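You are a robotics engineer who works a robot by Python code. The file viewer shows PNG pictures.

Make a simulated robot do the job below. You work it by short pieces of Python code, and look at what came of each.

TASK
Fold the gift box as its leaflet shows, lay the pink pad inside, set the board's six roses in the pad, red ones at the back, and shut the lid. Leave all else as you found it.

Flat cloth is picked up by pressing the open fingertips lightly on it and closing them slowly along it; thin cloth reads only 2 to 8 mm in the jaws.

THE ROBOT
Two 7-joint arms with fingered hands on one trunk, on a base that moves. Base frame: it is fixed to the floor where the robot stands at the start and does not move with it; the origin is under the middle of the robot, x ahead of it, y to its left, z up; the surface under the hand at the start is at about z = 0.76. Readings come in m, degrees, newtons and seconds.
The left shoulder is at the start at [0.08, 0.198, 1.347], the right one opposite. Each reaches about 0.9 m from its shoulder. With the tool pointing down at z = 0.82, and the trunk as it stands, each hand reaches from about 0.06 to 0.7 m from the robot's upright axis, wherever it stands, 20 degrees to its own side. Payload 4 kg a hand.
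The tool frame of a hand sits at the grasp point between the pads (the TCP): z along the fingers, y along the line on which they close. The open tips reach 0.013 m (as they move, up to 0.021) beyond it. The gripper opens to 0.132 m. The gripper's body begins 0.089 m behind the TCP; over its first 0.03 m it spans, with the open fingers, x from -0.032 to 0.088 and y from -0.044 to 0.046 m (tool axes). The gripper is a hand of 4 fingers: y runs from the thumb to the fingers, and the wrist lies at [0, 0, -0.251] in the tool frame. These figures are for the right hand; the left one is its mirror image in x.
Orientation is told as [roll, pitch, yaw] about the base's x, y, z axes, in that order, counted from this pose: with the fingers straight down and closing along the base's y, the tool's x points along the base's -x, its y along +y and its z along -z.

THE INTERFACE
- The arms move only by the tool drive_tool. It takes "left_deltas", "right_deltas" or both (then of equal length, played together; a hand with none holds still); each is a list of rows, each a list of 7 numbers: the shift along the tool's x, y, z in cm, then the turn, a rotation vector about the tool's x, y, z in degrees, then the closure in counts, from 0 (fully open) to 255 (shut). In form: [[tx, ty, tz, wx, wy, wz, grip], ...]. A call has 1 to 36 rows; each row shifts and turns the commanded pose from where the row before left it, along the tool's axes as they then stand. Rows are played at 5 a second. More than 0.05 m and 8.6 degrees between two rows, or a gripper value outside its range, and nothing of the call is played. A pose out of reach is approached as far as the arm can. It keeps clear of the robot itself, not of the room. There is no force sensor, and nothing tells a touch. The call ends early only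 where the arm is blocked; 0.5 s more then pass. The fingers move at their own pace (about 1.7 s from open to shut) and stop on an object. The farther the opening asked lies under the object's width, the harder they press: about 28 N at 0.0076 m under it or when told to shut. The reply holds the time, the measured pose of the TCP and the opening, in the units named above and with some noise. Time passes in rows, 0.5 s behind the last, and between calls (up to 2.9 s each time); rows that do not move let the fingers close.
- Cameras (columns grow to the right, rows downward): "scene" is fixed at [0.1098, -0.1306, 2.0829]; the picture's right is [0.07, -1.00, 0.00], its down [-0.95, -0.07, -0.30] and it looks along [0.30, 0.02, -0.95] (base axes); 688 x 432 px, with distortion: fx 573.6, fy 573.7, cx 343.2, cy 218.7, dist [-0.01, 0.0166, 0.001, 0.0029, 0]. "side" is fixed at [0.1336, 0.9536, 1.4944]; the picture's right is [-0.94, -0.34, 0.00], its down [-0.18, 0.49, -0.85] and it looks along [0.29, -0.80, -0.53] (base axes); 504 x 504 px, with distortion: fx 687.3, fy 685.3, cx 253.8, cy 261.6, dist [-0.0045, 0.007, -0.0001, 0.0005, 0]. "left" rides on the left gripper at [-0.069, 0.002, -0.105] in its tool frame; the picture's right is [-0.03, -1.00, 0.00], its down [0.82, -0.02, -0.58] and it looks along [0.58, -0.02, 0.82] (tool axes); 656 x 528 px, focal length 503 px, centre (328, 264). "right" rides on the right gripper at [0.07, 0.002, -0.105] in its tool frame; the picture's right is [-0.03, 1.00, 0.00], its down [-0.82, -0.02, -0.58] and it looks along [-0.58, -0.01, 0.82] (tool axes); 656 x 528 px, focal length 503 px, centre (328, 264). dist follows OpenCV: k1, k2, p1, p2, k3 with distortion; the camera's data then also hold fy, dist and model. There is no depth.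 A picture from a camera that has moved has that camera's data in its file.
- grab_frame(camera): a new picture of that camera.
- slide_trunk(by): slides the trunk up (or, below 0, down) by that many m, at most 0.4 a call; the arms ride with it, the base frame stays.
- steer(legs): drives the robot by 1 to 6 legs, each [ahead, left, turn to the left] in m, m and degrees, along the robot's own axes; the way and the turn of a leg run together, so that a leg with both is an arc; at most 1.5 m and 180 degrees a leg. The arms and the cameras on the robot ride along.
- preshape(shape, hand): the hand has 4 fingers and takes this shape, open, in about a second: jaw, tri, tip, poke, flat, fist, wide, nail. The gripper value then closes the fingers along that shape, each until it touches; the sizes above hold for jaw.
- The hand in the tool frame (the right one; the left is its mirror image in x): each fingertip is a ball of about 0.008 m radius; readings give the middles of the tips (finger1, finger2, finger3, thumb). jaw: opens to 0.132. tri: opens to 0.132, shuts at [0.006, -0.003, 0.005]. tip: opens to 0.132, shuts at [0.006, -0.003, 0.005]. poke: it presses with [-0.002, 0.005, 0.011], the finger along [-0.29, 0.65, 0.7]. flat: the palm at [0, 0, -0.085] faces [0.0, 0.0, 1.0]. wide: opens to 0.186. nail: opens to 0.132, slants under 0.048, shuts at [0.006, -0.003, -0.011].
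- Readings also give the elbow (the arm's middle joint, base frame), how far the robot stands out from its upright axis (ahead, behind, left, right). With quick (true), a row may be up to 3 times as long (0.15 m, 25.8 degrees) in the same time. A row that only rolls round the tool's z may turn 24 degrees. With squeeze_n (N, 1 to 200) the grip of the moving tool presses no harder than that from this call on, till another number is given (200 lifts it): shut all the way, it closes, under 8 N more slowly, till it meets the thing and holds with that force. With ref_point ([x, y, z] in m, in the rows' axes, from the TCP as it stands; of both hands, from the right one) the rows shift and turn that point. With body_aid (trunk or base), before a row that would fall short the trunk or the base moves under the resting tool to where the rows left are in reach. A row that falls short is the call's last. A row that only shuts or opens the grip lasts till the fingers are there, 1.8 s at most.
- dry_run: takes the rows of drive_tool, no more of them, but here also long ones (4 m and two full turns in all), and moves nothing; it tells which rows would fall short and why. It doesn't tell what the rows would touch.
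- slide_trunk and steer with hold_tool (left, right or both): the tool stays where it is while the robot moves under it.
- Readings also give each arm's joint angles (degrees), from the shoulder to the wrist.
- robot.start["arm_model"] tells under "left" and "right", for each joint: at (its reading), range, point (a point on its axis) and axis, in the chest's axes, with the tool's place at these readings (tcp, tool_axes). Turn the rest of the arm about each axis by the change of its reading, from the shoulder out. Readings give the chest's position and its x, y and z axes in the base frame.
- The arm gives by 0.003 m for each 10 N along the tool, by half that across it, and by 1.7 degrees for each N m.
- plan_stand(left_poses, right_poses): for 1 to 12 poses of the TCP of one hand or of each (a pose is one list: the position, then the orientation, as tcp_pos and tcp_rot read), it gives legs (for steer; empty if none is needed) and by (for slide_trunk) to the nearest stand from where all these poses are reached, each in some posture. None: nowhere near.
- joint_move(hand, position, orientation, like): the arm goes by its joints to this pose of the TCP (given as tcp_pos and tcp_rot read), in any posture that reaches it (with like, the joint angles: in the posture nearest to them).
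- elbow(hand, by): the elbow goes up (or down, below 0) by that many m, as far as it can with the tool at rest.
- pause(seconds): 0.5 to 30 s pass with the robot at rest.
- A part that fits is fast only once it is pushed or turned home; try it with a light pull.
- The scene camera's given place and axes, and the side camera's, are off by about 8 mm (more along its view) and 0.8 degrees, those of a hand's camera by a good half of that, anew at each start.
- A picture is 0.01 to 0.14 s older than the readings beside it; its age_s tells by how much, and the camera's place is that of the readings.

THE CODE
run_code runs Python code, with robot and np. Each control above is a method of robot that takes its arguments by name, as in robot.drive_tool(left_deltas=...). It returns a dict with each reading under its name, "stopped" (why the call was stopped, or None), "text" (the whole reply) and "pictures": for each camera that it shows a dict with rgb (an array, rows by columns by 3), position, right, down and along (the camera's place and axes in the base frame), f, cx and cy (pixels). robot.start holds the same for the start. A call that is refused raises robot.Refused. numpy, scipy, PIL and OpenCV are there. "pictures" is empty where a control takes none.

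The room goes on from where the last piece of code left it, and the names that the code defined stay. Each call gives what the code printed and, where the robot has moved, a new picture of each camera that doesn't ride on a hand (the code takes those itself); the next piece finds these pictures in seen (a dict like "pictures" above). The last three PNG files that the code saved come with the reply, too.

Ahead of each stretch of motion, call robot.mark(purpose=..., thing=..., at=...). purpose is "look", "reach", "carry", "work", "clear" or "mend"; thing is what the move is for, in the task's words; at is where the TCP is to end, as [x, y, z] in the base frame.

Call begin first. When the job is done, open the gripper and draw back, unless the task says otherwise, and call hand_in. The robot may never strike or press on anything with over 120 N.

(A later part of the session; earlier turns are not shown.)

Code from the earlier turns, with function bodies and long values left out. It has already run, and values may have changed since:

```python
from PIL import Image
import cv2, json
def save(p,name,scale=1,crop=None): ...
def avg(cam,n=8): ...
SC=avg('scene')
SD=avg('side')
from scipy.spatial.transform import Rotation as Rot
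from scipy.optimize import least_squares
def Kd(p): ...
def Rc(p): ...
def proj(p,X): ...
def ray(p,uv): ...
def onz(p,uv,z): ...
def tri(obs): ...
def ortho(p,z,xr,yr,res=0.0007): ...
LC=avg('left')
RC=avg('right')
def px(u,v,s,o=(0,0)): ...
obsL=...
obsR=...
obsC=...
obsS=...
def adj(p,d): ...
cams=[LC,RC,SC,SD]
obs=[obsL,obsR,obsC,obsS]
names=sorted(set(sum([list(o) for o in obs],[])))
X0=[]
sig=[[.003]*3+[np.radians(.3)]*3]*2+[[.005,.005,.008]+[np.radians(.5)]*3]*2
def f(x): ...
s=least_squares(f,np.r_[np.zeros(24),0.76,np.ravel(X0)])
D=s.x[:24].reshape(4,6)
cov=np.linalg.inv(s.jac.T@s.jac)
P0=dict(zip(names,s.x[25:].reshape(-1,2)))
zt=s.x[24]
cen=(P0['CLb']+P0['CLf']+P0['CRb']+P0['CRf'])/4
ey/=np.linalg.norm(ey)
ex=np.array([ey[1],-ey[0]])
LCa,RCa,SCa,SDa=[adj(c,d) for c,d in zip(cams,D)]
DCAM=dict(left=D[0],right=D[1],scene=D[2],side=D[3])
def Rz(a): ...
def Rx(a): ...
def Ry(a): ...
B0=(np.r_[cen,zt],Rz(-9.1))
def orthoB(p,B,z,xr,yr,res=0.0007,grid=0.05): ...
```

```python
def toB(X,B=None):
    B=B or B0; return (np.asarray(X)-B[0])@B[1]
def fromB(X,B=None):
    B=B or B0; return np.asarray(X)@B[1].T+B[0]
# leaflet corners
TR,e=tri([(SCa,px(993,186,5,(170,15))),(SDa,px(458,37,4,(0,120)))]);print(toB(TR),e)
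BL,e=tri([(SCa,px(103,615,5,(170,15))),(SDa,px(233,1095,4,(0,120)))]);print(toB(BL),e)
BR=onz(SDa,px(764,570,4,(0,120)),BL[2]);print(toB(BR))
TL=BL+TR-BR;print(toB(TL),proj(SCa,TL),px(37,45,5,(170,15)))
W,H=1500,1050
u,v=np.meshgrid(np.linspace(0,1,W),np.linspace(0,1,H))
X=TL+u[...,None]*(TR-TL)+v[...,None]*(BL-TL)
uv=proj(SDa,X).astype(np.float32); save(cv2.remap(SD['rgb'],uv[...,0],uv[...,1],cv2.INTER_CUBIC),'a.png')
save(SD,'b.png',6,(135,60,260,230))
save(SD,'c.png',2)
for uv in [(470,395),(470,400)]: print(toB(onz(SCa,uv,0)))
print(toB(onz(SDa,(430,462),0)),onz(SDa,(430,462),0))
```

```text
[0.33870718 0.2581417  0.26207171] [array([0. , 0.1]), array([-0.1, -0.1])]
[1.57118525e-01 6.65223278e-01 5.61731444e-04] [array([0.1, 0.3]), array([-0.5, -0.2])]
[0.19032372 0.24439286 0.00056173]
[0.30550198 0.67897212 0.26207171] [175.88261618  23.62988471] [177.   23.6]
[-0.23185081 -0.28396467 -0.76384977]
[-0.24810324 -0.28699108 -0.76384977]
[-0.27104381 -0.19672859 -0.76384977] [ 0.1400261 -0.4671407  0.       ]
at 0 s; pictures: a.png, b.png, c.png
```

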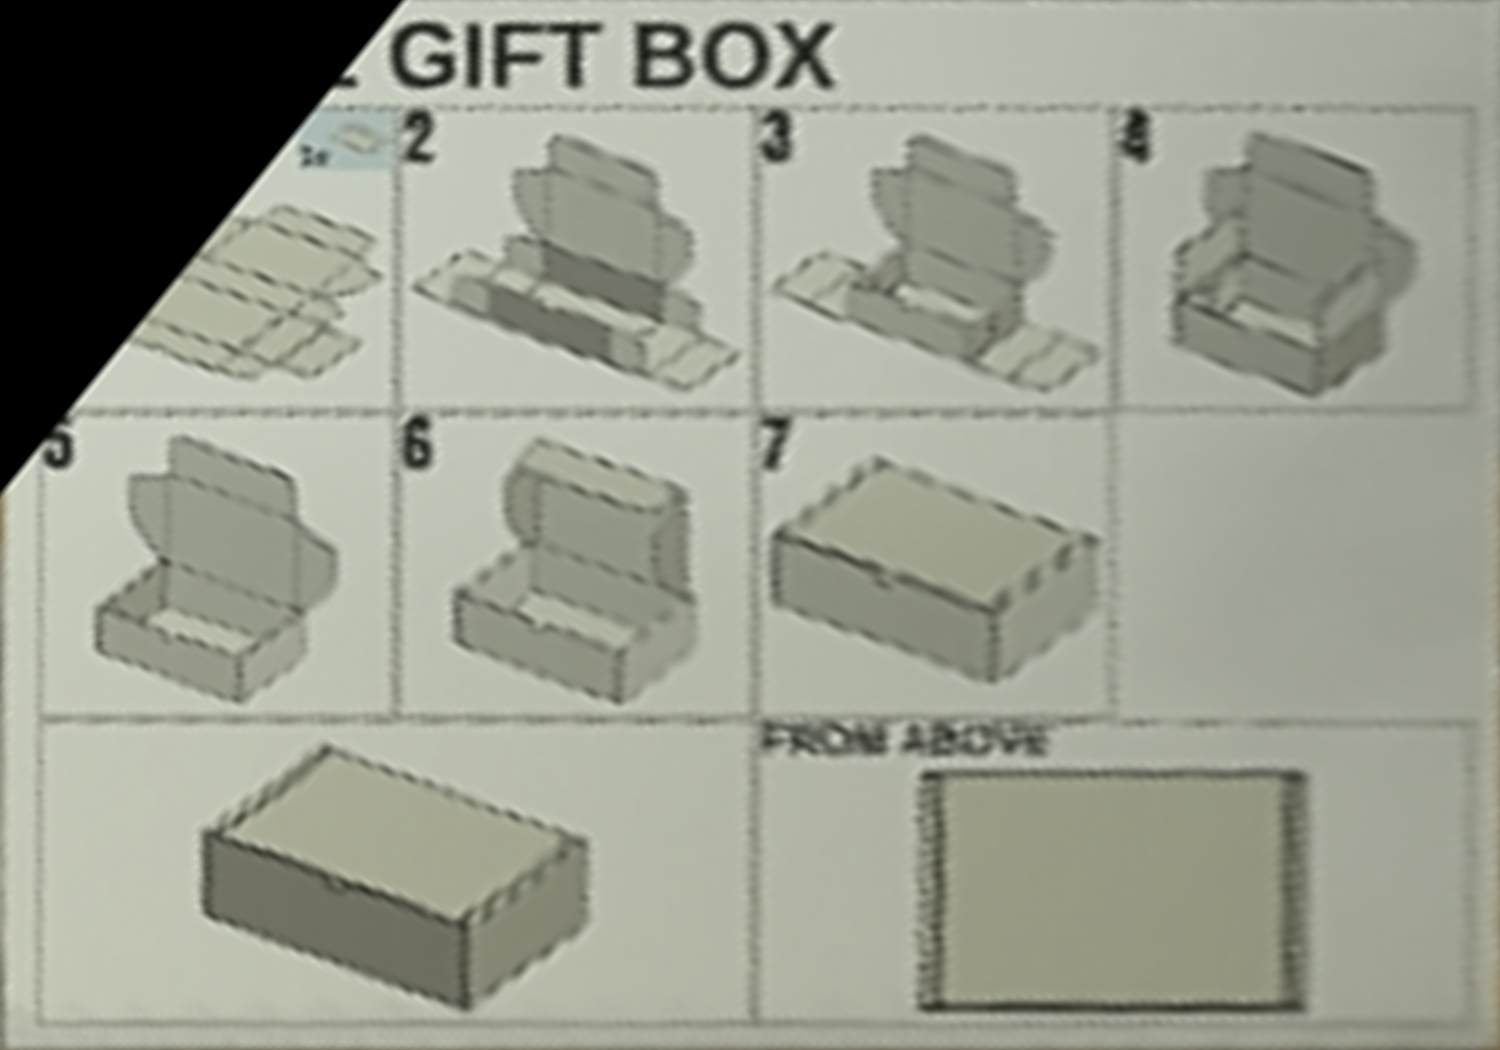

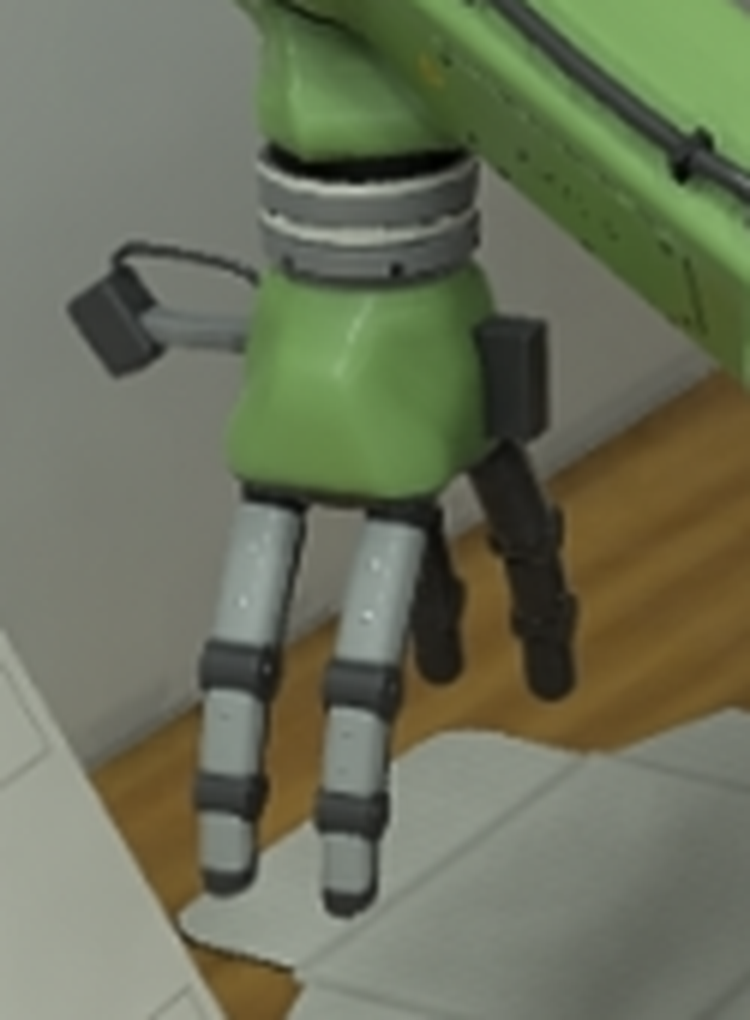

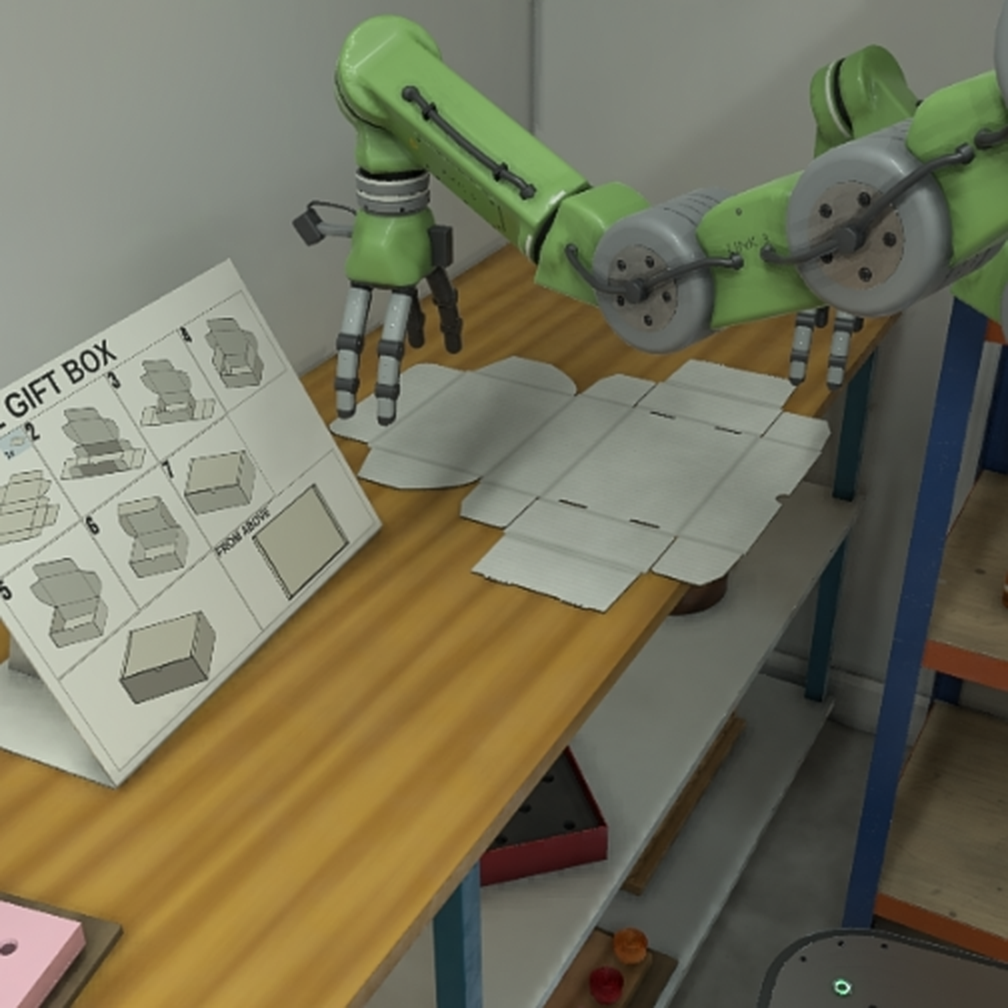

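```python
R0m=np.diag([-1.,1,-1])
def rpy2R(r): return Rot.from_euler('xyz',r,degrees=True).as_matrix()@R0m
def R2rpy(R): return Rot.from_matrix(R@R0m).as_euler('xyz',degrees=True)
ST=dict(robot.start)
def meas(h,r=None):
    r=r or ST; return np.array(r[h+'_tcp_pos']),rpy2R(r[h+'_tcp_rot'])
AM=robot.start['arm_model']
def fk(h,q,r=None):
    r=r or ST; m=AM[h]; R=np.eye(3); t=np.zeros(3); pts=[]; axs=[]
    for i in range(7):
        a=np.array(m['axis'][i]); a=a/np.linalg.norm(a); p=np.array(m['point'][i])
        pts.append(R@p+t); axs.append(R@a)
        Ri=Rot.from_rotvec(a*np.radians(q[i]-m['at'][i])).as_matrix(); ti=p-Ri@p
        t=R@ti+t; R=R@Ri
    C=np.array(r['chest axes']).T; u,s_,v=np.linalg.svd(C); C=u@v; c=np.array(r['chest position'])
    return C@(R@np.array(m['tcp'])+t)+c, C@R@np.array(m['tool_axes']).T, np.array(pts)@C.T+c, np.array(axs)@C.T
for h in('left','right'):
    p,R,pts,axs=fk(h,ST[h+'_joint angles']); print(p,meas(h)[0],R2rpy(R)); print(np.round(toB(pts),3))
g=robot.grab_frame(camera='left'); print(g.keys())
# finger joints from the scene camera
pL,RL=meas('left')
def onplane(p,uv,P,n):
    v=ray(p,uv); return p['position']+v*((P-p['position'])@n)/(v@n)
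for uv in [(402,515),(363,682),(352,813),(349,890),(272,500),(238,668),(230,795),(229,870)]:
    xx=0.018 if uv[0]>300 else -0.018
    X=onplane(SDa,px(*uv,6,(135,60)),pL+RL[:,0]*xx,RL[:,0]); print(uv,np.round((X-pL)@RL*1000))
im=SC['rgb'].copy()
save(SC,'a.png',10,(295,95,385,185)); save(SC,'b.png',10,(415,270,540,360))
for t in ST['left_fingertips']: print(proj(SCa,pL+RL@t),proj(SDa,pL+RL@t),proj(LCa,pL+RL@t))
pR,RR=meas('right')
for t in ST['right_fingertips']: print(proj(SCa,pR+RR@t),proj(SDa,pR+RR@t),proj(RCa,pR+RR@t))
```

```text
[ 0.59703656 -0.03272501  0.97714075] [ 0.5999 -0.0347  0.9763] [ 0.05952179 -0.05607297  0.0476758 ]
[[-0.437  0.451  0.682]
 [-0.437  0.451  0.582]
 [-0.324  0.421  0.461]
 [-0.175  0.381  0.385]
 [-0.075  0.354  0.388]
 [ 0.111  0.304  0.465]
 [ 0.111  0.304  0.395]]
[ 0.27064191 -0.36666021  0.9064639 ] [ 0.2734 -0.3686  0.9075] [ 0.08512504 -0.02586126 -0.05230108]
[[-0.374  0.061  0.682]
 [-0.374  0.061  0.582]
 [-0.46   0.116  0.449]
 [-0.402  0.079  0.291]
 [-0.315  0.023  0.302]
 [-0.158 -0.077  0.394]
 [-0.158 -0.077  0.324]]
dict_keys(['stopped', 'text', 'taken', 'pictures'])
(402, 515) [ 18.  31. -90.]
(363, 682) [ 18.  61. -53.]
(352, 813) [ 18.  73. -19.]
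(349, 890) [18. 77.  2.]
(272, 500) [-18.  37. -92.]
(238, 668) [-18.  64. -53.]
(230, 795) [-18.  75. -20.]
(229, 870) [-18.  79.   2.]
[287.13515778 140.79844781] [173.79355941 205.0035761 ] [  3.3822877  160.36209539]
[285.4530528  156.70144851] [193.72297261 208.75973961] [ 53.74831674 281.09060373]
[355.61717668 162.27543988] [226.80315059 173.41931704] [586.8734466 292.2427887]
[357.274847   147.19972727] [209.61948226 170.52282876] [636.39980879 180.34061047]
[432.76401965 332.56335683] [418.36610992 191.50247369] [643.28058425 169.18799082]
[433.54865146 314.09107679] [399.30257709 188.60627186] [599.2352992  294.63506727]
[506.3743497 321.8851444] [412.357672   160.28139214] [ 65.19806818 302.35947897]
[506.02805787 339.74622249] [429.24711745 162.73291562] [ 17.82028965 184.09065095]
at 0 s; pictures: a.png, b.png
```

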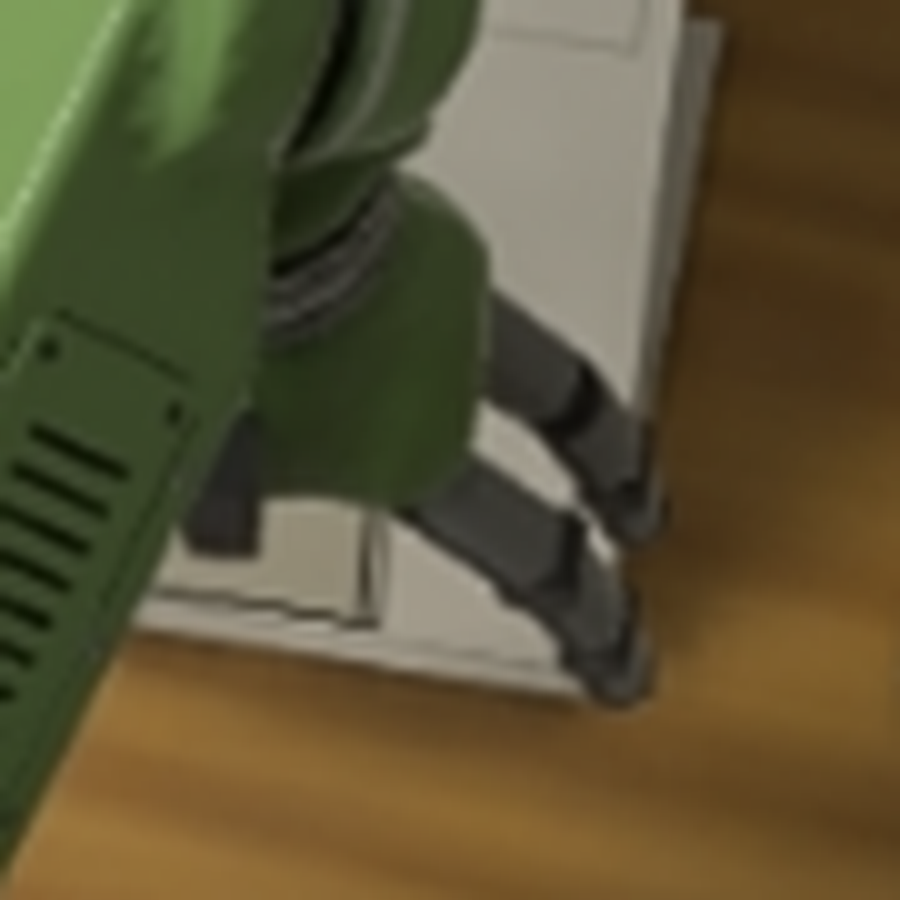

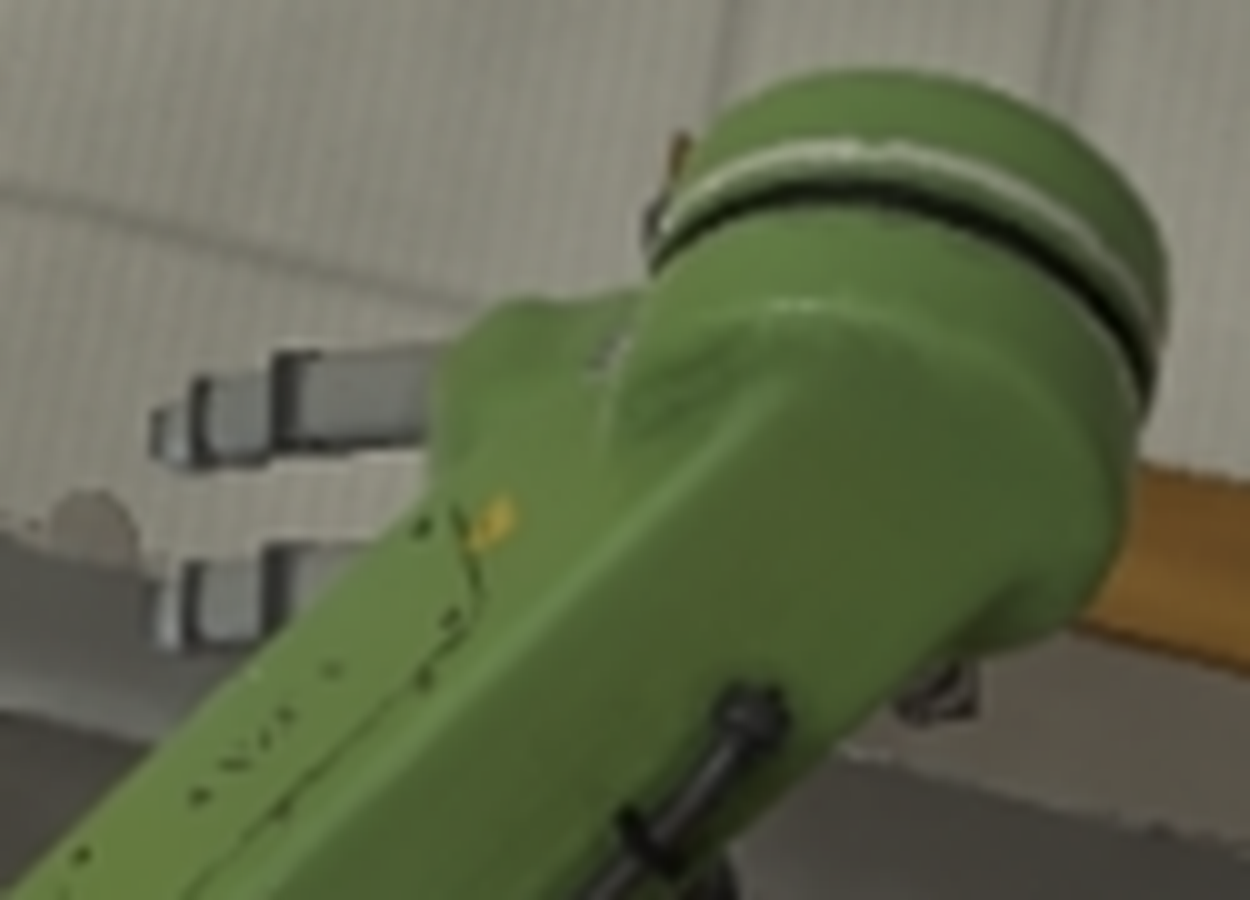

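```python
from scipy.interpolate import PchipInterpolator, CubicSpline
CMD={h:meas(h) for h in('left','right')}; GR={'left':0,'right':0}
BX=[B0[0].copy(),B0[1].copy()]   # current box frame
def O(yaw=0,pitch=0,roll=0,az=0,B=None):
    B=B or BX; return B[1]@Rz(az)@Rx(roll)@Ry(pitch)@Rz(yaw)@R0m
def W(x,y,z,B=None): return fromB(np.array([x,y,z])/1000.,B or BX)
def Bm(X,B=None): return np.round(toB(X,B or BX)*1000,1)
def at(X,R,off=(0,0,0)): return (np.asarray(X)-R@(np.array(off)/1000.),R)   # tool point off (mm) at X
def gc(w): return float(np.clip(255*(1-w/132.),0,255))
def path(h,wps,v=0.035,w=7.,n=None,start=None,g0=None,ease=True):
    """wps: list of (pose,grip); smooth path through them -> list of (p,R,g)"""
    p0,R0_=start or CMD[h]; g0=GR[h] if g0 is None else g0
    P=[p0]+[a[0][0] for a in wps]; Rs=[R0_]+[a[0][1] for a in wps]; G=[g0]+[a[1] for a in wps]
    Q=[Rot.from_matrix(r).as_quat() for r in Rs]
    for i in range(1,len(Q)):
        if Q[i]@Q[i-1]<0: Q[i]=-Q[i]
    T=[0]
    for i in range(1,len(P)):
        vi=wps[i-1][2] if len(wps[i-1])>2 else v
        a=np.degrees(Rot.from_matrix(Rs[i-1].T@Rs[i]).magnitude())
        T.append(T[-1]+max(np.linalg.norm(P[i]-P[i-1])/vi,a/w,abs(G[i]-G[i-1])/30.,0.05))
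    fP=PchipInterpolator(T,P); fQ=PchipInterpolator(T,Q); fG=PchipInterpolator(T,G)
    N=n or max(1,int(np.ceil(T[-1]+(1.5 if ease and T[-1]>2 else 0))))
    while True:
        s=np.linspace(0,1,N+1)
        if ease and N>3:
            vv=np.ones(N); vv[0]=vv[-1]=0.45; vv[1]=vv[-2]=0.85; s=np.r_[0,np.cumsum(vv)]/vv.sum()
        out=[(fP(t),Rot.from_quat(fQ(t)).as_matrix(),float(fG(t))) for t in np.clip(s[1:]*T[-1],0,T[-1])]
        r=np.array(rows_of(out,(p0,R0_)))
        if np.linalg.norm(r[:,:3],axis=1).max()<4.8 and np.linalg.norm(r[:,3:6],axis=1).max()<8.4: return out
        N+=1
def rows_of(tr,start):
    p,R=start; rows=[]
    for q,S,g in tr:
        rows.append([float(x) for x in np.r_[R.T@(q-p)*100,np.degrees(Rot.from_matrix(R.T@S).as_rotvec())]]+[float(np.clip(g,0,255))]); p,R=q,S
    return rows
def pad(tr,n): return list(tr)+[tr[-1]]*(n-len(tr))
def rep(h):
    p,R=meas(h); c=CMD[h]
    print(h,'tcp(box)',Bm(p),'err',np.round((p-c[0])@BX[1]*1000,1),np.round(np.degrees(Rot.from_matrix(R@c[1].T).as_rotvec())@BX[1],1),'open',ST[h+'_opening'],'q',ST[h+'_joint angles'])
def upd(r):
    for k,v_ in r.items():
        if k not in('pictures',): ST[k]=v_
def go(left=None,right=None,dry=False,**kw):
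    trs={h:t for h,t in(('left',left),('right',right)) if t}
    n=max(len(t) for t in trs.values()); trs={h:pad(t,n) for h,t in trs.items()}
    if dry:
        k=int(np.ceil(n/36)); idx=sorted(set(list(range(k-1,n,k))+[n-1]))[-36:]
        r=robot.dry_run(**{h+'_deltas':rows_of([t[i] for i in idx],CMD[h]) for h,t in trs.items()}); print('dry',n,r['text']); return r
    k=int(np.ceil(n/36)); m=int(np.ceil(n/k))
    for i in range(0,n,m):
        r=robot.drive_tool(**{h+'_deltas':rows_of(t[i:i+m],CMD[h]) for h,t in trs.items()},**kw); upd(r)
        for h,t in trs.items(): e=t[i:i+m][-1]; CMD[h]=(e[0],e[1]); GR[h]=e[2]
        if r['stopped']:
            print('STOPPED',r['stopped']); print(r['text']); break
    for h in trs: rep(h)
    return r
def mark(purpose,thing,X): robot.mark(purpose=purpose,thing=thing,at=[float(round(x,4)) for x in X])
def cam(c,n=3):
    p=avg(c,n); return adj(p,DCAM[c])
# stage A paths
Rv=O()
trR=path('right',[((W(-20,-58,70),Rv),gc(45)),((W(0,-55,30),Rv),gc(40),0.02),((W(0,-55,16),Rv),gc(40),0.008)])
Rl=O(pitch=-45); tipL=(-18,0,5)
def fw(th,rho=64,y=70): return at(W(-76-rho*np.cos(np.radians(th)),y,rho*np.sin(np.radians(th))),Rl,tipL)
trL=path('left',[(at(W(-120,170,130),O(pitch=-35),tipL),gc(60)),(at(W(-172,80,30),Rl,tipL),gc(40)),(at(W(-168,70,-18),Rl,tipL),gc(40),0.02)])
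go(left=trL,right=trR,dry=True)
trL2=path('left',[(at(W(-142,70,-27),Rl,tipL),gc(40))]+[(fw(t),gc(40)) for t in range(-10,103,8)],v=0.012,start=trL[-1][:2],g0=gc(40))
go(left=trL+trL2,right=trR,dry=True)
```

```text
dry 17 left hand would fall short: row 11, 12, 13, 14, 15, 16, 17 (row 11: the arm would meet the other arm; short by 0.008 m and 1.0 degrees; another posture of the arm reaches the last pose; with body_aid the robot looks for a place from which the rows are in reach)
left fingertips at the last pose, as now bent (base frame): [[0.295, -0.147, 0.747], [0.27, -0.143, 0.721], [0.247, -0.289, 0.721], [0.272, -0.293, 0.747]]
right fingertips at the last pose, as now bent (base frame): [[0.424, -0.294, 0.775], [0.459, -0.299, 0.775], [0.436, -0.445, 0.775], [0.4, -0.44, 0.775]]
dry 33 left hand would fall short: row 11, 12, 13, 14, 15, 16, 17, 18, 19, 20, 22, 23, 24 (row 11: the arm would meet the other arm; short by 0.008 m and 1.0 degrees; another posture of the arm reaches the last pose; with body_aid the robot looks for a place from which the rows are in reach)
left fingertips at the last pose, as now bent (base frame): [[0.399, -0.163, 0.828], [0.374, -0.159, 0.802], [0.35, -0.306, 0.802], [0.375, -0.31, 0.828]]
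right fingertips at the last pose, as now bent (base frame): [[0.424, -0.294, 0.775], [0.459, -0.299, 0.775], [0.436, -0.445, 0.775], [0.4, -0.44, 0.775]]
at 0 s; pictures: scene, side
```

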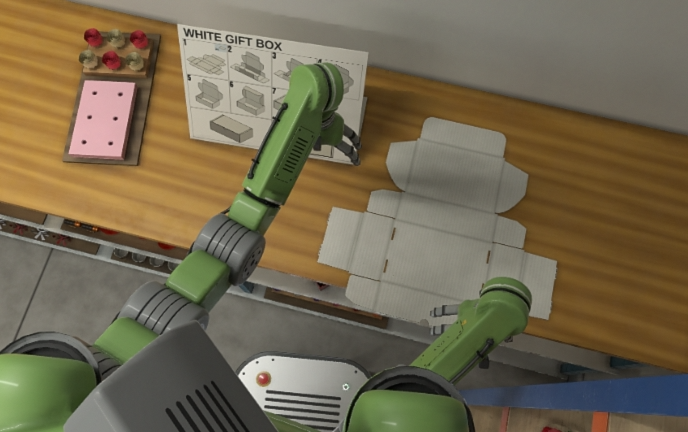

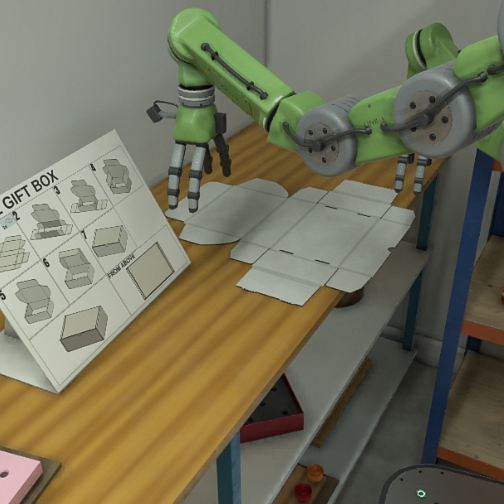

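```python
Rl=O(pitch=-45)@Rx(32); print(np.round(BX[1].T@Rl,2))
g=gc(4)
def fw(th,rho=63,y=70): return at(W(-76-rho*np.cos(np.radians(th)),y,rho*np.sin(np.radians(th))),Rl,tipL)
trL=path('left',[(at(W(-110,175,130),O(pitch=-32)@Rx(24),tipL),gc(40)),(at(W(-172,85,30),Rl,tipL),g),(at(W(-168,70,-18),Rl,tipL),g,0.02)])
trL2=path('left',[(at(W(-142,70,-29),Rl,tipL),g)]+[(fw(t),g) for t in range(-10,103,8)],v=0.012,start=trL[-1][:2],g0=g)
go(left=trL+trL2,right=trR,dry=True);
```

```text
[[-0.71  0.37  0.6 ]
 [-0.    0.85 -0.53]
 [-0.71 -0.37 -0.6 ]]
dry 33 every row is in reach
left fingertips at the last pose, as now bent (base frame): [[0.424, -0.179, 0.799], [0.399, -0.175, 0.773], [0.325, -0.29, 0.829], [0.35, -0.294, 0.854]]
right fingertips at the last pose, as now bent (base frame): [[0.424, -0.294, 0.775], [0.459, -0.299, 0.775], [0.436, -0.445, 0.775], [0.4, -0.44, 0.775]]
at 0 s; pictures: scene, side
```

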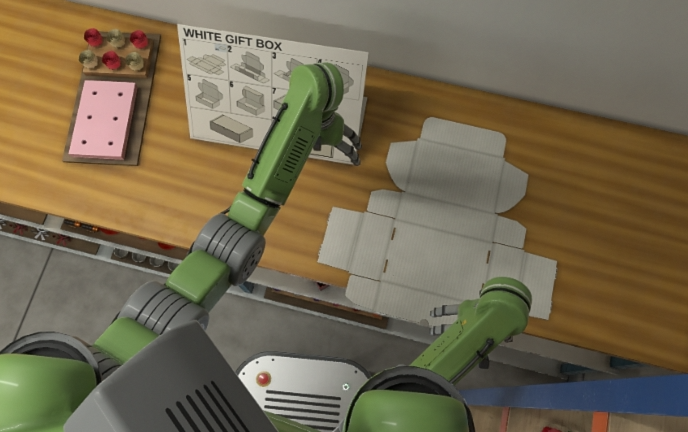

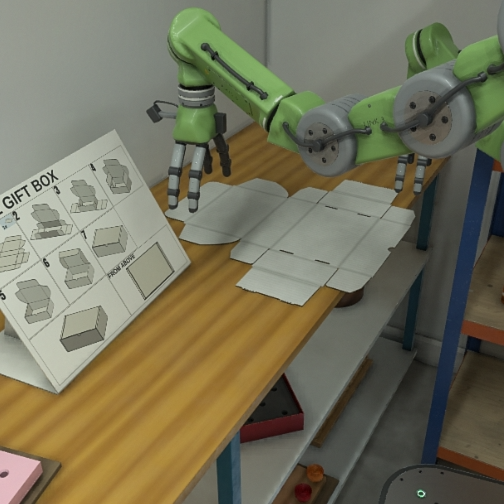

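```python
def fw(th,rho=63,y=48): return at(W(-76-rho*np.cos(np.radians(th)),y,rho*np.sin(np.radians(th))),Rl,tipL)
trL=path('left',[(at(W(-110,165,130),O(pitch=-32)@Rx(24),tipL),gc(40)),(at(W(-174,62,30),Rl,tipL),g),(at(W(-170,48,-18),Rl,tipL),g,0.02)])
trR=path('right',[((W(-20,-58,70),Rv),gc(45)),((W(0,-55,28),Rv),gc(40),0.02),((W(0,-55,12),Rv),gc(40),0.006)])
mark('reach','gift box front wall',trL[-1][0])
r=go(left=trL,right=trR); print(r['text'])
LC1=cam('left'); RC1=cam('right'); save(LC1,'a.png',1.5); save(RC1,'b.png',1.5)
```

```text
left tcp(box) [-187.9   51.4  -27.9] err [-2.1  0.7 -0.2] [ 0.3 -0.2  0.1] open 0.0038 q [-79.0, -0.6, -11.1, 85.7, 125.1, 38.1, -13.9]
right tcp(box) [  0.8 -55.7  14.2] err [ 0.8 -0.7  2.2] [-0.1 -0.2  0.2] open 0.041 q [26.2, -0.2, 16.8, 80.5, 139.4, 119.6, 32.1]
time: 4.7
left_tcp_pos: [0.2614, -0.2353, 0.7359]
left_tcp_rot: [-31.6, -45.2, -9.3]
left_opening: 0.0038
left_shape: jaw
left_fingertips: [[-0.0183, 0.0099, 0.0056], [0.0177, 0.0097, 0.0047], [0.0175, -0.0092, 0.0051], [-0.018, -0.0099, 0.0052]]
left_joint angles: [-79.0, -0.6, -11.1, 85.7, 125.1, 38.1, -13.9]
left_elbow: [0.0784, 0.1966, 1.0065]
right_tcp_pos: [0.4308, -0.3709, 0.778]
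right_tcp_rot: [-0.1, -0.2, -8.9]
right_opening: 0.041
right_shape: jaw
right_fingertips: [[0.0175, 0.028, 0.0054], [-0.0175, 0.0292, 0.0055], [-0.0181, -0.0283, 0.0054], [0.0184, -0.028, 0.0047]]
right_joint angles: [26.2, -0.2, 16.8, 80.5, 139.4, 119.6, 32.1]
right_elbow: [0.1523, -0.2343, 1.0256]
left joints allow a turn about the tool's z of: [160.0, -180.0]
right joints allow a turn about the tool's z of: [140.0, -210.0]
trunk travel left (down, up): [-0.757, 0.083]
robot x, y, heading: [-0.0001, -0.0014, 0.2]
stands out: [0.488, 0.275, 0.276, 0.438]
chest position: [0.0005, -0.0008, 1.3459]
chest axes: [[1.0, 0.0, -0.0005], [0.0, 1.0, 0.0007], [0.0005, -0.0007, 1.0]]
at 5 s; pictures: scene, side, a.png, b.png
```

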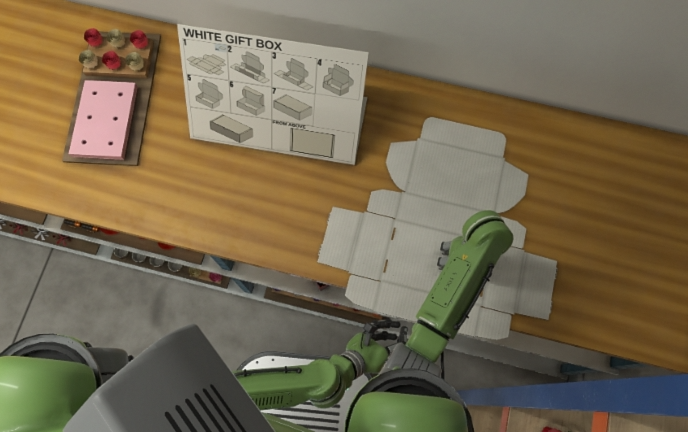

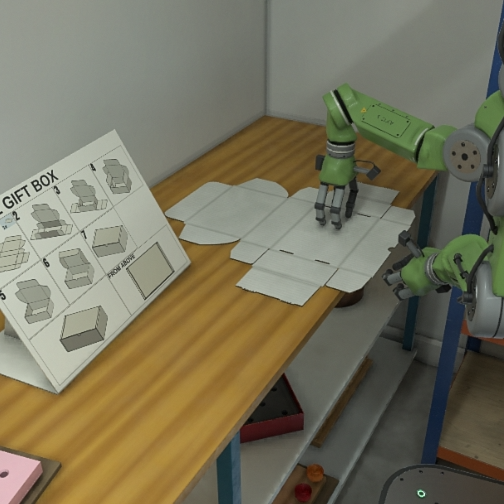

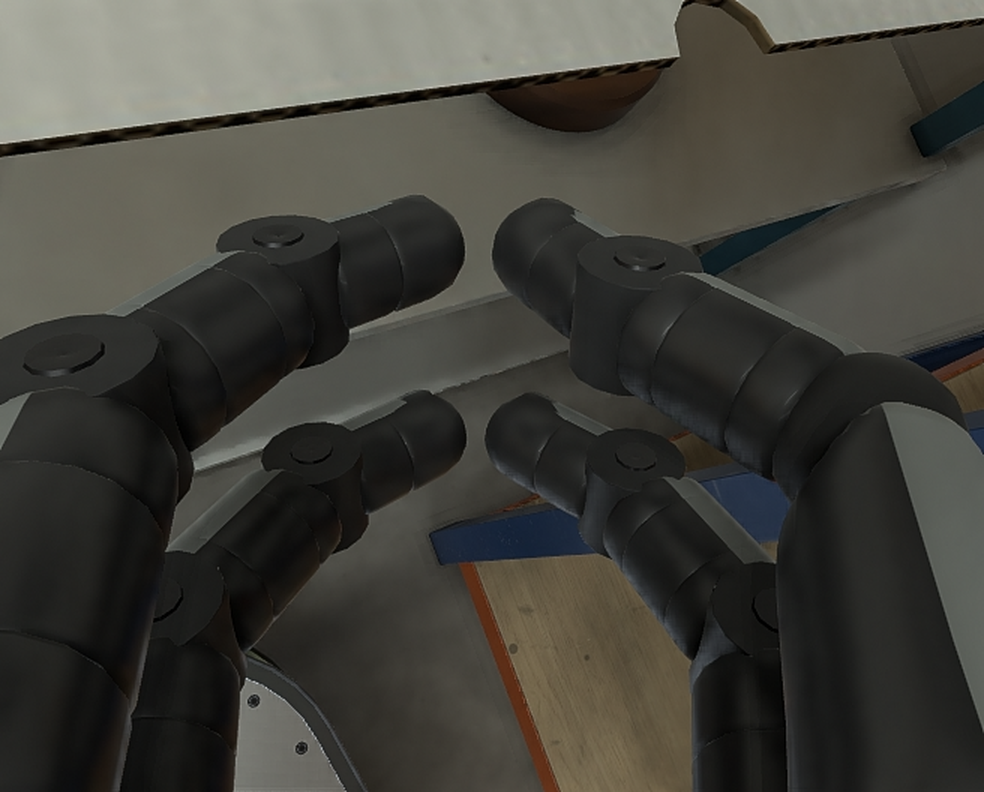

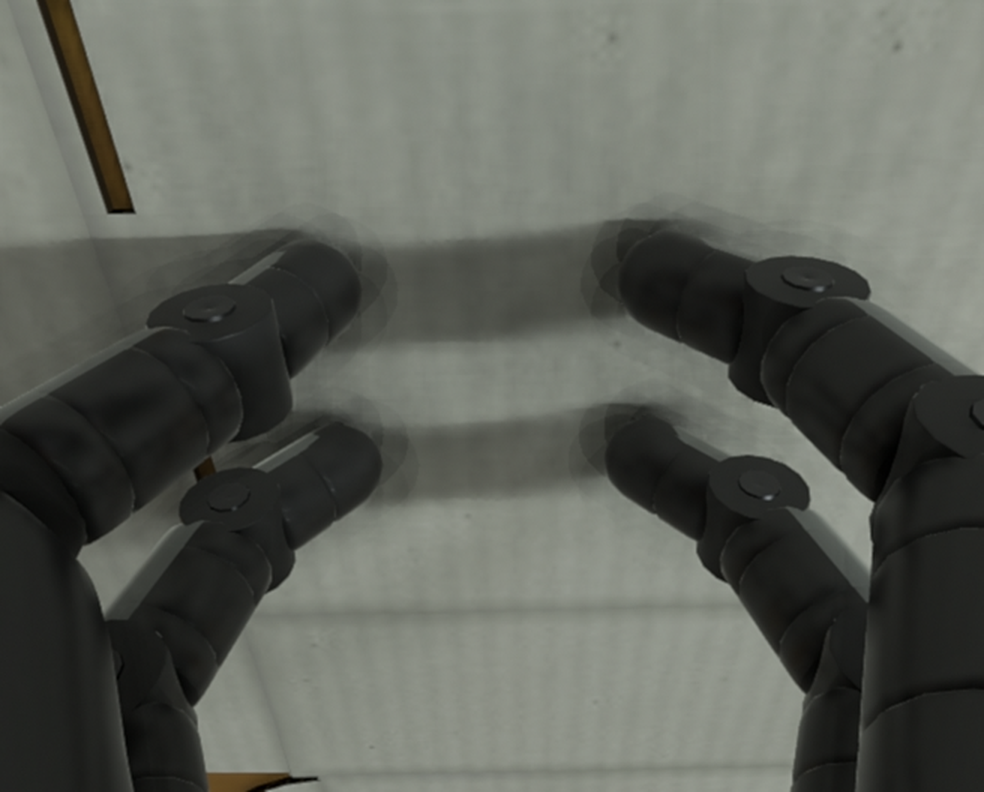

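```python
def Tr(R,p):  # rotation R about point p
    T=np.eye(4); T[:3,:3]=R; T[:3,3]=np.array(p,float)-R@np.array(p,float); return T
ANG=dict(F=0,K=0,lid=0,tuck=0,eFL=0,eFR=0,eKL=0,eKR=0,sL=0,sR=0,aL=0,aR=0,bL=0,bR=0,dL=0,dR=0)
def panels(A):
    zc=-0.8; out={}
    TF=Tr(Ry(A['F']),(-76,0,zc)); TK=Tr(Ry(-A['K']),(76,0,zc)); TLd=TK@Tr(Ry(-A['lid']),(150,0,zc)); TT=TLd@Tr(Ry(-A['tuck']),(299,0,zc))
    out['floor']=(np.eye(4),[(-76,-120.5),(76,-120.5),(76,120.5),(-76,120.5)])
    out['F']=(TF,[(-76,-118.5),(-76,118.5),(-150,118.5),(-150,11),(-142,8),(-139,0),(-142,-8),(-150,-11),(-150,-118.5)])
    out['K']=(TK,[(76,-118.5),(76,118.5),(150,118.5),(150,-118.5)])
    out['lid']=(TLd,[(150,-111),(150,111),(299,111),(299,-111)])
    out['tuck']=(TT,[(299,-105),(299,105),(350,105),(362,100),(367,88),(367,-88),(362,-100),(350,-105)])
    for s,n in((1,'L'),(-1,'R')):
        ear=[(79.5,118.5),(79.5,186),(83,190),(131.5,190),(144.5,165),(147.5,118.5)]
        out['eF'+n]=(TF@Tr(Rx(s*A['eF'+n]),(0,s*118.5,zc)),[(-x,s*y) for x,y in ear])
        out['eK'+n]=(TK@Tr(Rx(s*A['eK'+n]),(0,s*118.5,zc)),[(x,s*y) for x,y in ear])
        TS=Tr(Rx(s*A['s'+n]),(0,s*120.5,zc)); Ta=TS@Tr(Rx(s*A['a'+n]),(0,s*194.5,zc)); Tb=Ta@Tr(Rx(s*A['b'+n]),(0,s*200.5,zc))
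        out['s'+n]=(TS,[(-78,s*120.5),(78,s*120.5),(78,s*194.5),(-78,s*194.5)])
        out['b'+n]=(Tb,[(-73.5,s*200.5),(73.5,s*200.5),(70.5,s*271.5),(-70.5,s*271.5)])
        out['d'+n]=(TLd@Tr(Rx(s*A['d'+n]),(0,s*111,zc)),[(x,s*y) for x,y in[(151.5,111),(156,124),(168,140),(190,158),(215,173),(270,173),(292,111)]])
        for t in(1,-1): out['slot'+n+str(t)]=(np.eye(4),[(t*25,s*112.5),(t*56,s*112.5),(t*56,s*116.5),(t*25,s*116.5)])
    return {k:np.array([(T@np.array([x,y,0,1.]))[:3] for x,y in P]) for k,(T,P) in out.items()}
def PP(name,i,A=None,B=None): return fromB(panels(A or ANG)[name][i]/1000,B or BX)
def over(p,A=None,B=None,s=2,crop=None,only=None,name=None):
    im=p['rgb']; o=np.zeros(2)
    if crop: im=im[crop[1]:crop[3],crop[0]:crop[2]]; o=np.array(crop[:2])
    im=np.array(Image.fromarray(im).resize((int(im.shape[1]*s),int(im.shape[0]*s)),Image.LANCZOS))
    for k,P in panels(A or ANG).items():
        if only and k not in only: continue
        X=fromB(P/1000,B or BX); X=np.concatenate([np.linspace(X[i],X[(i+1)%len(X)],20) for i in range(len(X))])
        uv=proj(p,X); u2=(uv-o+0.5)*s-0.5
        for i in range(len(X)-1):
            if uv[i,0]>-3000 and uv[i+1,0]>-3000 and np.abs(u2[i:i+2]).max()<2e4: cv2.line(im,tuple(int(x) for x in u2[i]*16),tuple(int(x) for x in u2[i+1]*16),(255,0,0),1,cv2.LINE_AA,4)
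    if name: Image.fromarray(im).save(name)
    return im
over(LC1,s=1.5,name='a.png'); over(RC1,s=1.5,name='b.png');
```

```text
at 5 s; pictures: a.png, b.png
```

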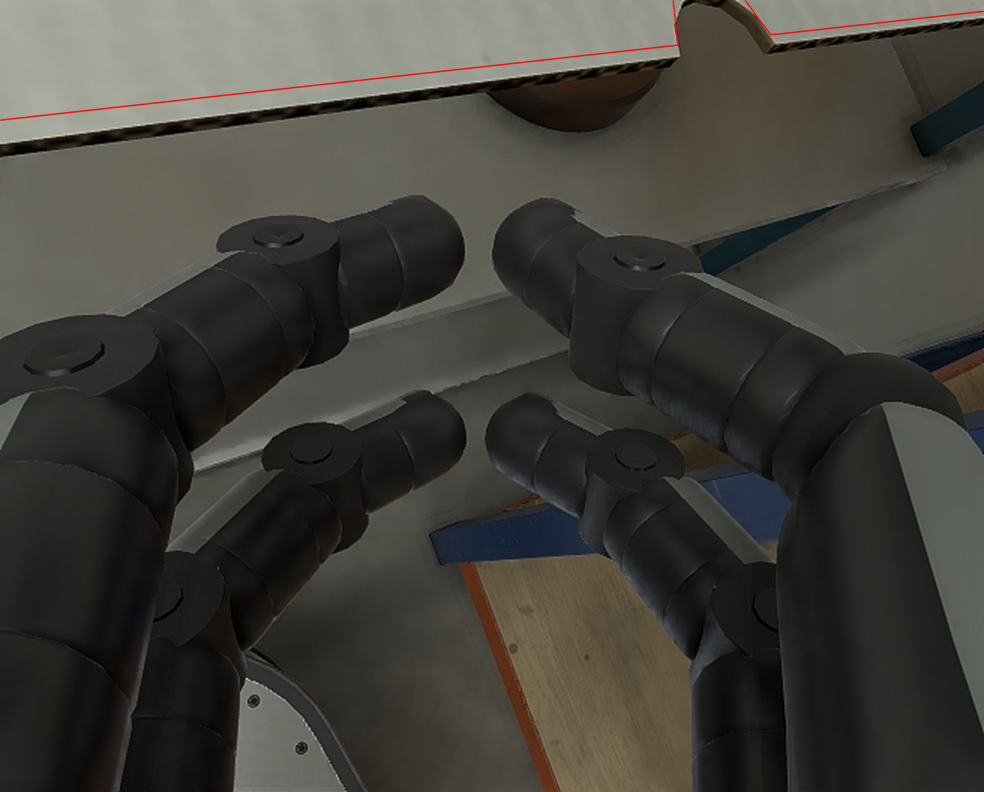

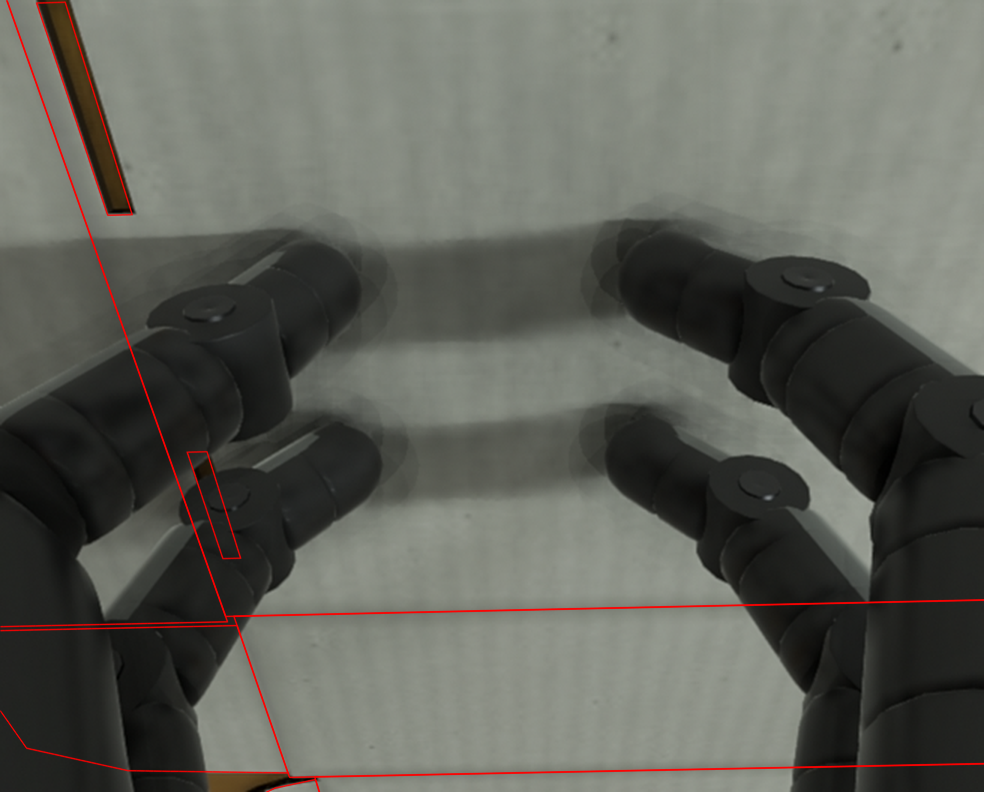

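```python
trL2=path('left',[(at(W(-142,48,-29),Rl,tipL),g)]+[(fw(t),g) for t in range(-10,107,8)],v=0.012)
mark('work','gift box front wall',trL2[-1][0])
r=go(left=trL2); rep('right')
A1=dict(ANG,F=110)
LC2=cam('left'); over(LC2,A1,s=1.5,name='a.png'); SD2=cam('side'); over(SD2,A1,s=4,crop=(220,150,450,320),name='b.png');
```

```text
left tcp(box) [-79.4  51.5  53.3] err [-0.8  0.9  1.4] [ 0.2 -0.1  0. ] open 0.0043 q [-61.7, 0.9, -3.7, 92.0, 153.8, 43.6, -55.0]
right tcp(box) [  1.7 -55.7  14.1] err [ 1.7 -0.7  2.1] [ 0.  -0.1  0.2] open 0.0397 q [26.2, 0.0, 16.8, 80.3, 139.4, 119.7, 32.1]
at 8 s; pictures: scene, side, a.png, b.png
```

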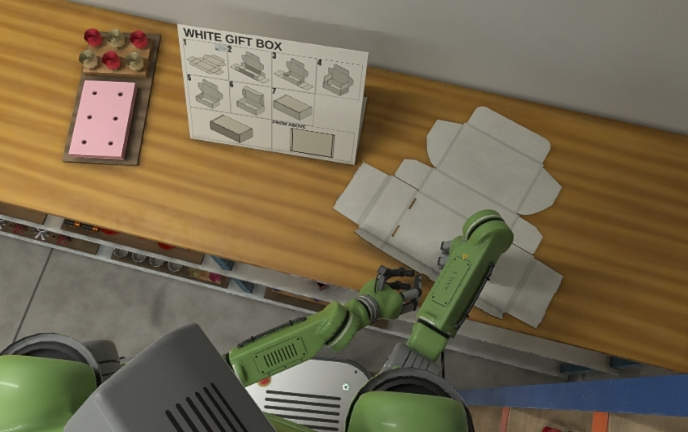

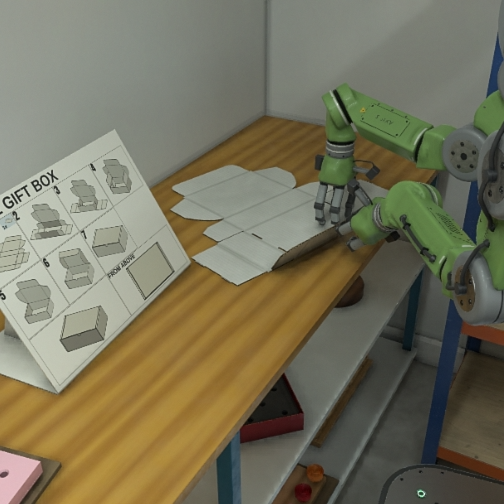

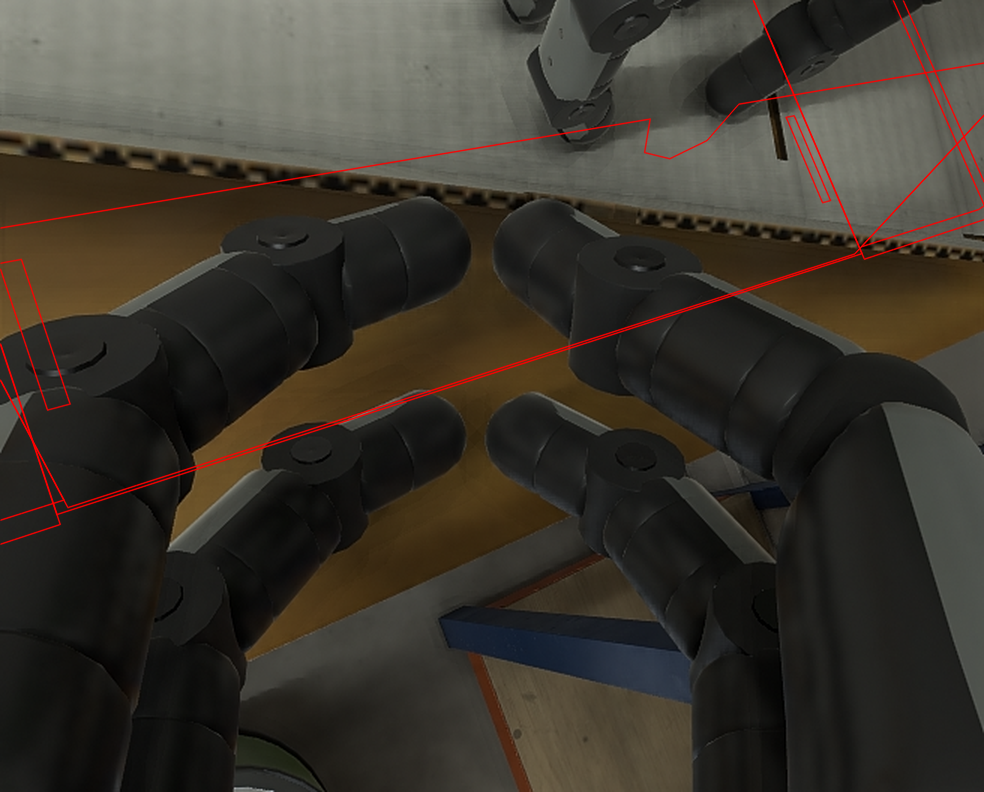

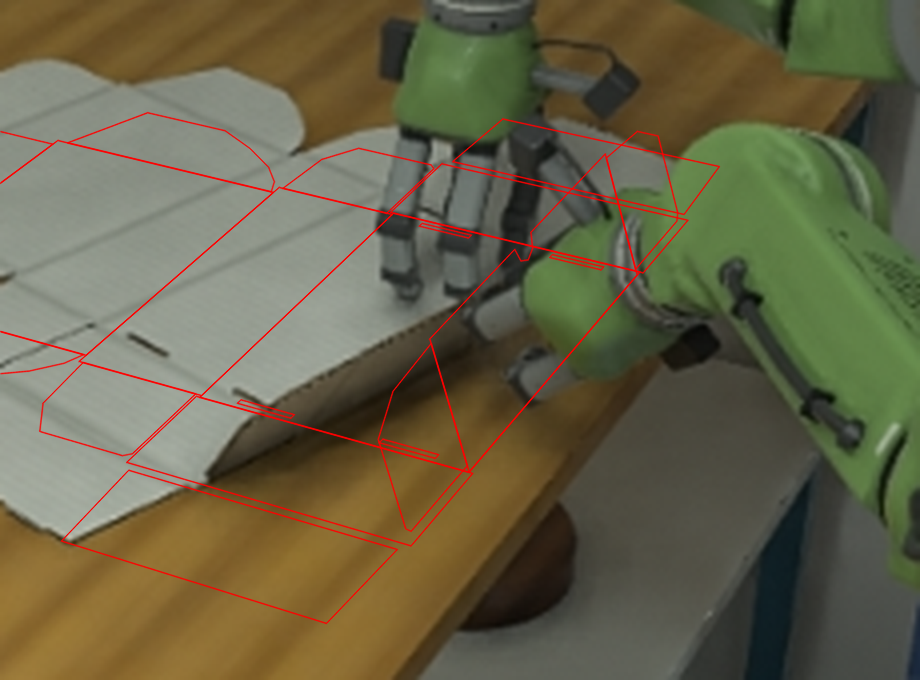

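```python
SC2=cam('scene',6); RC2=cam('right')
save(SC2,'a.png',4,(320,95,580,345)); save(RC2,'b.png',1.5); save(SD2,'c.png',4,(160,150,430,310))
print(ST['right_fingertips'],ST['left_fingertips'])
```

```text
[[0.0175, 0.028, 0.0054], [-0.0181, 0.0284, 0.0053], [-0.0175, -0.0281, 0.0043], [0.0182, -0.0288, 0.0059]] [[-0.0174, 0.0089, 0.0049], [0.0177, 0.0097, 0.0047], [0.0175, -0.0092, 0.0051], [-0.018, -0.0099, 0.0052]]
at 8 s; pictures: a.png, b.png, c.png
```

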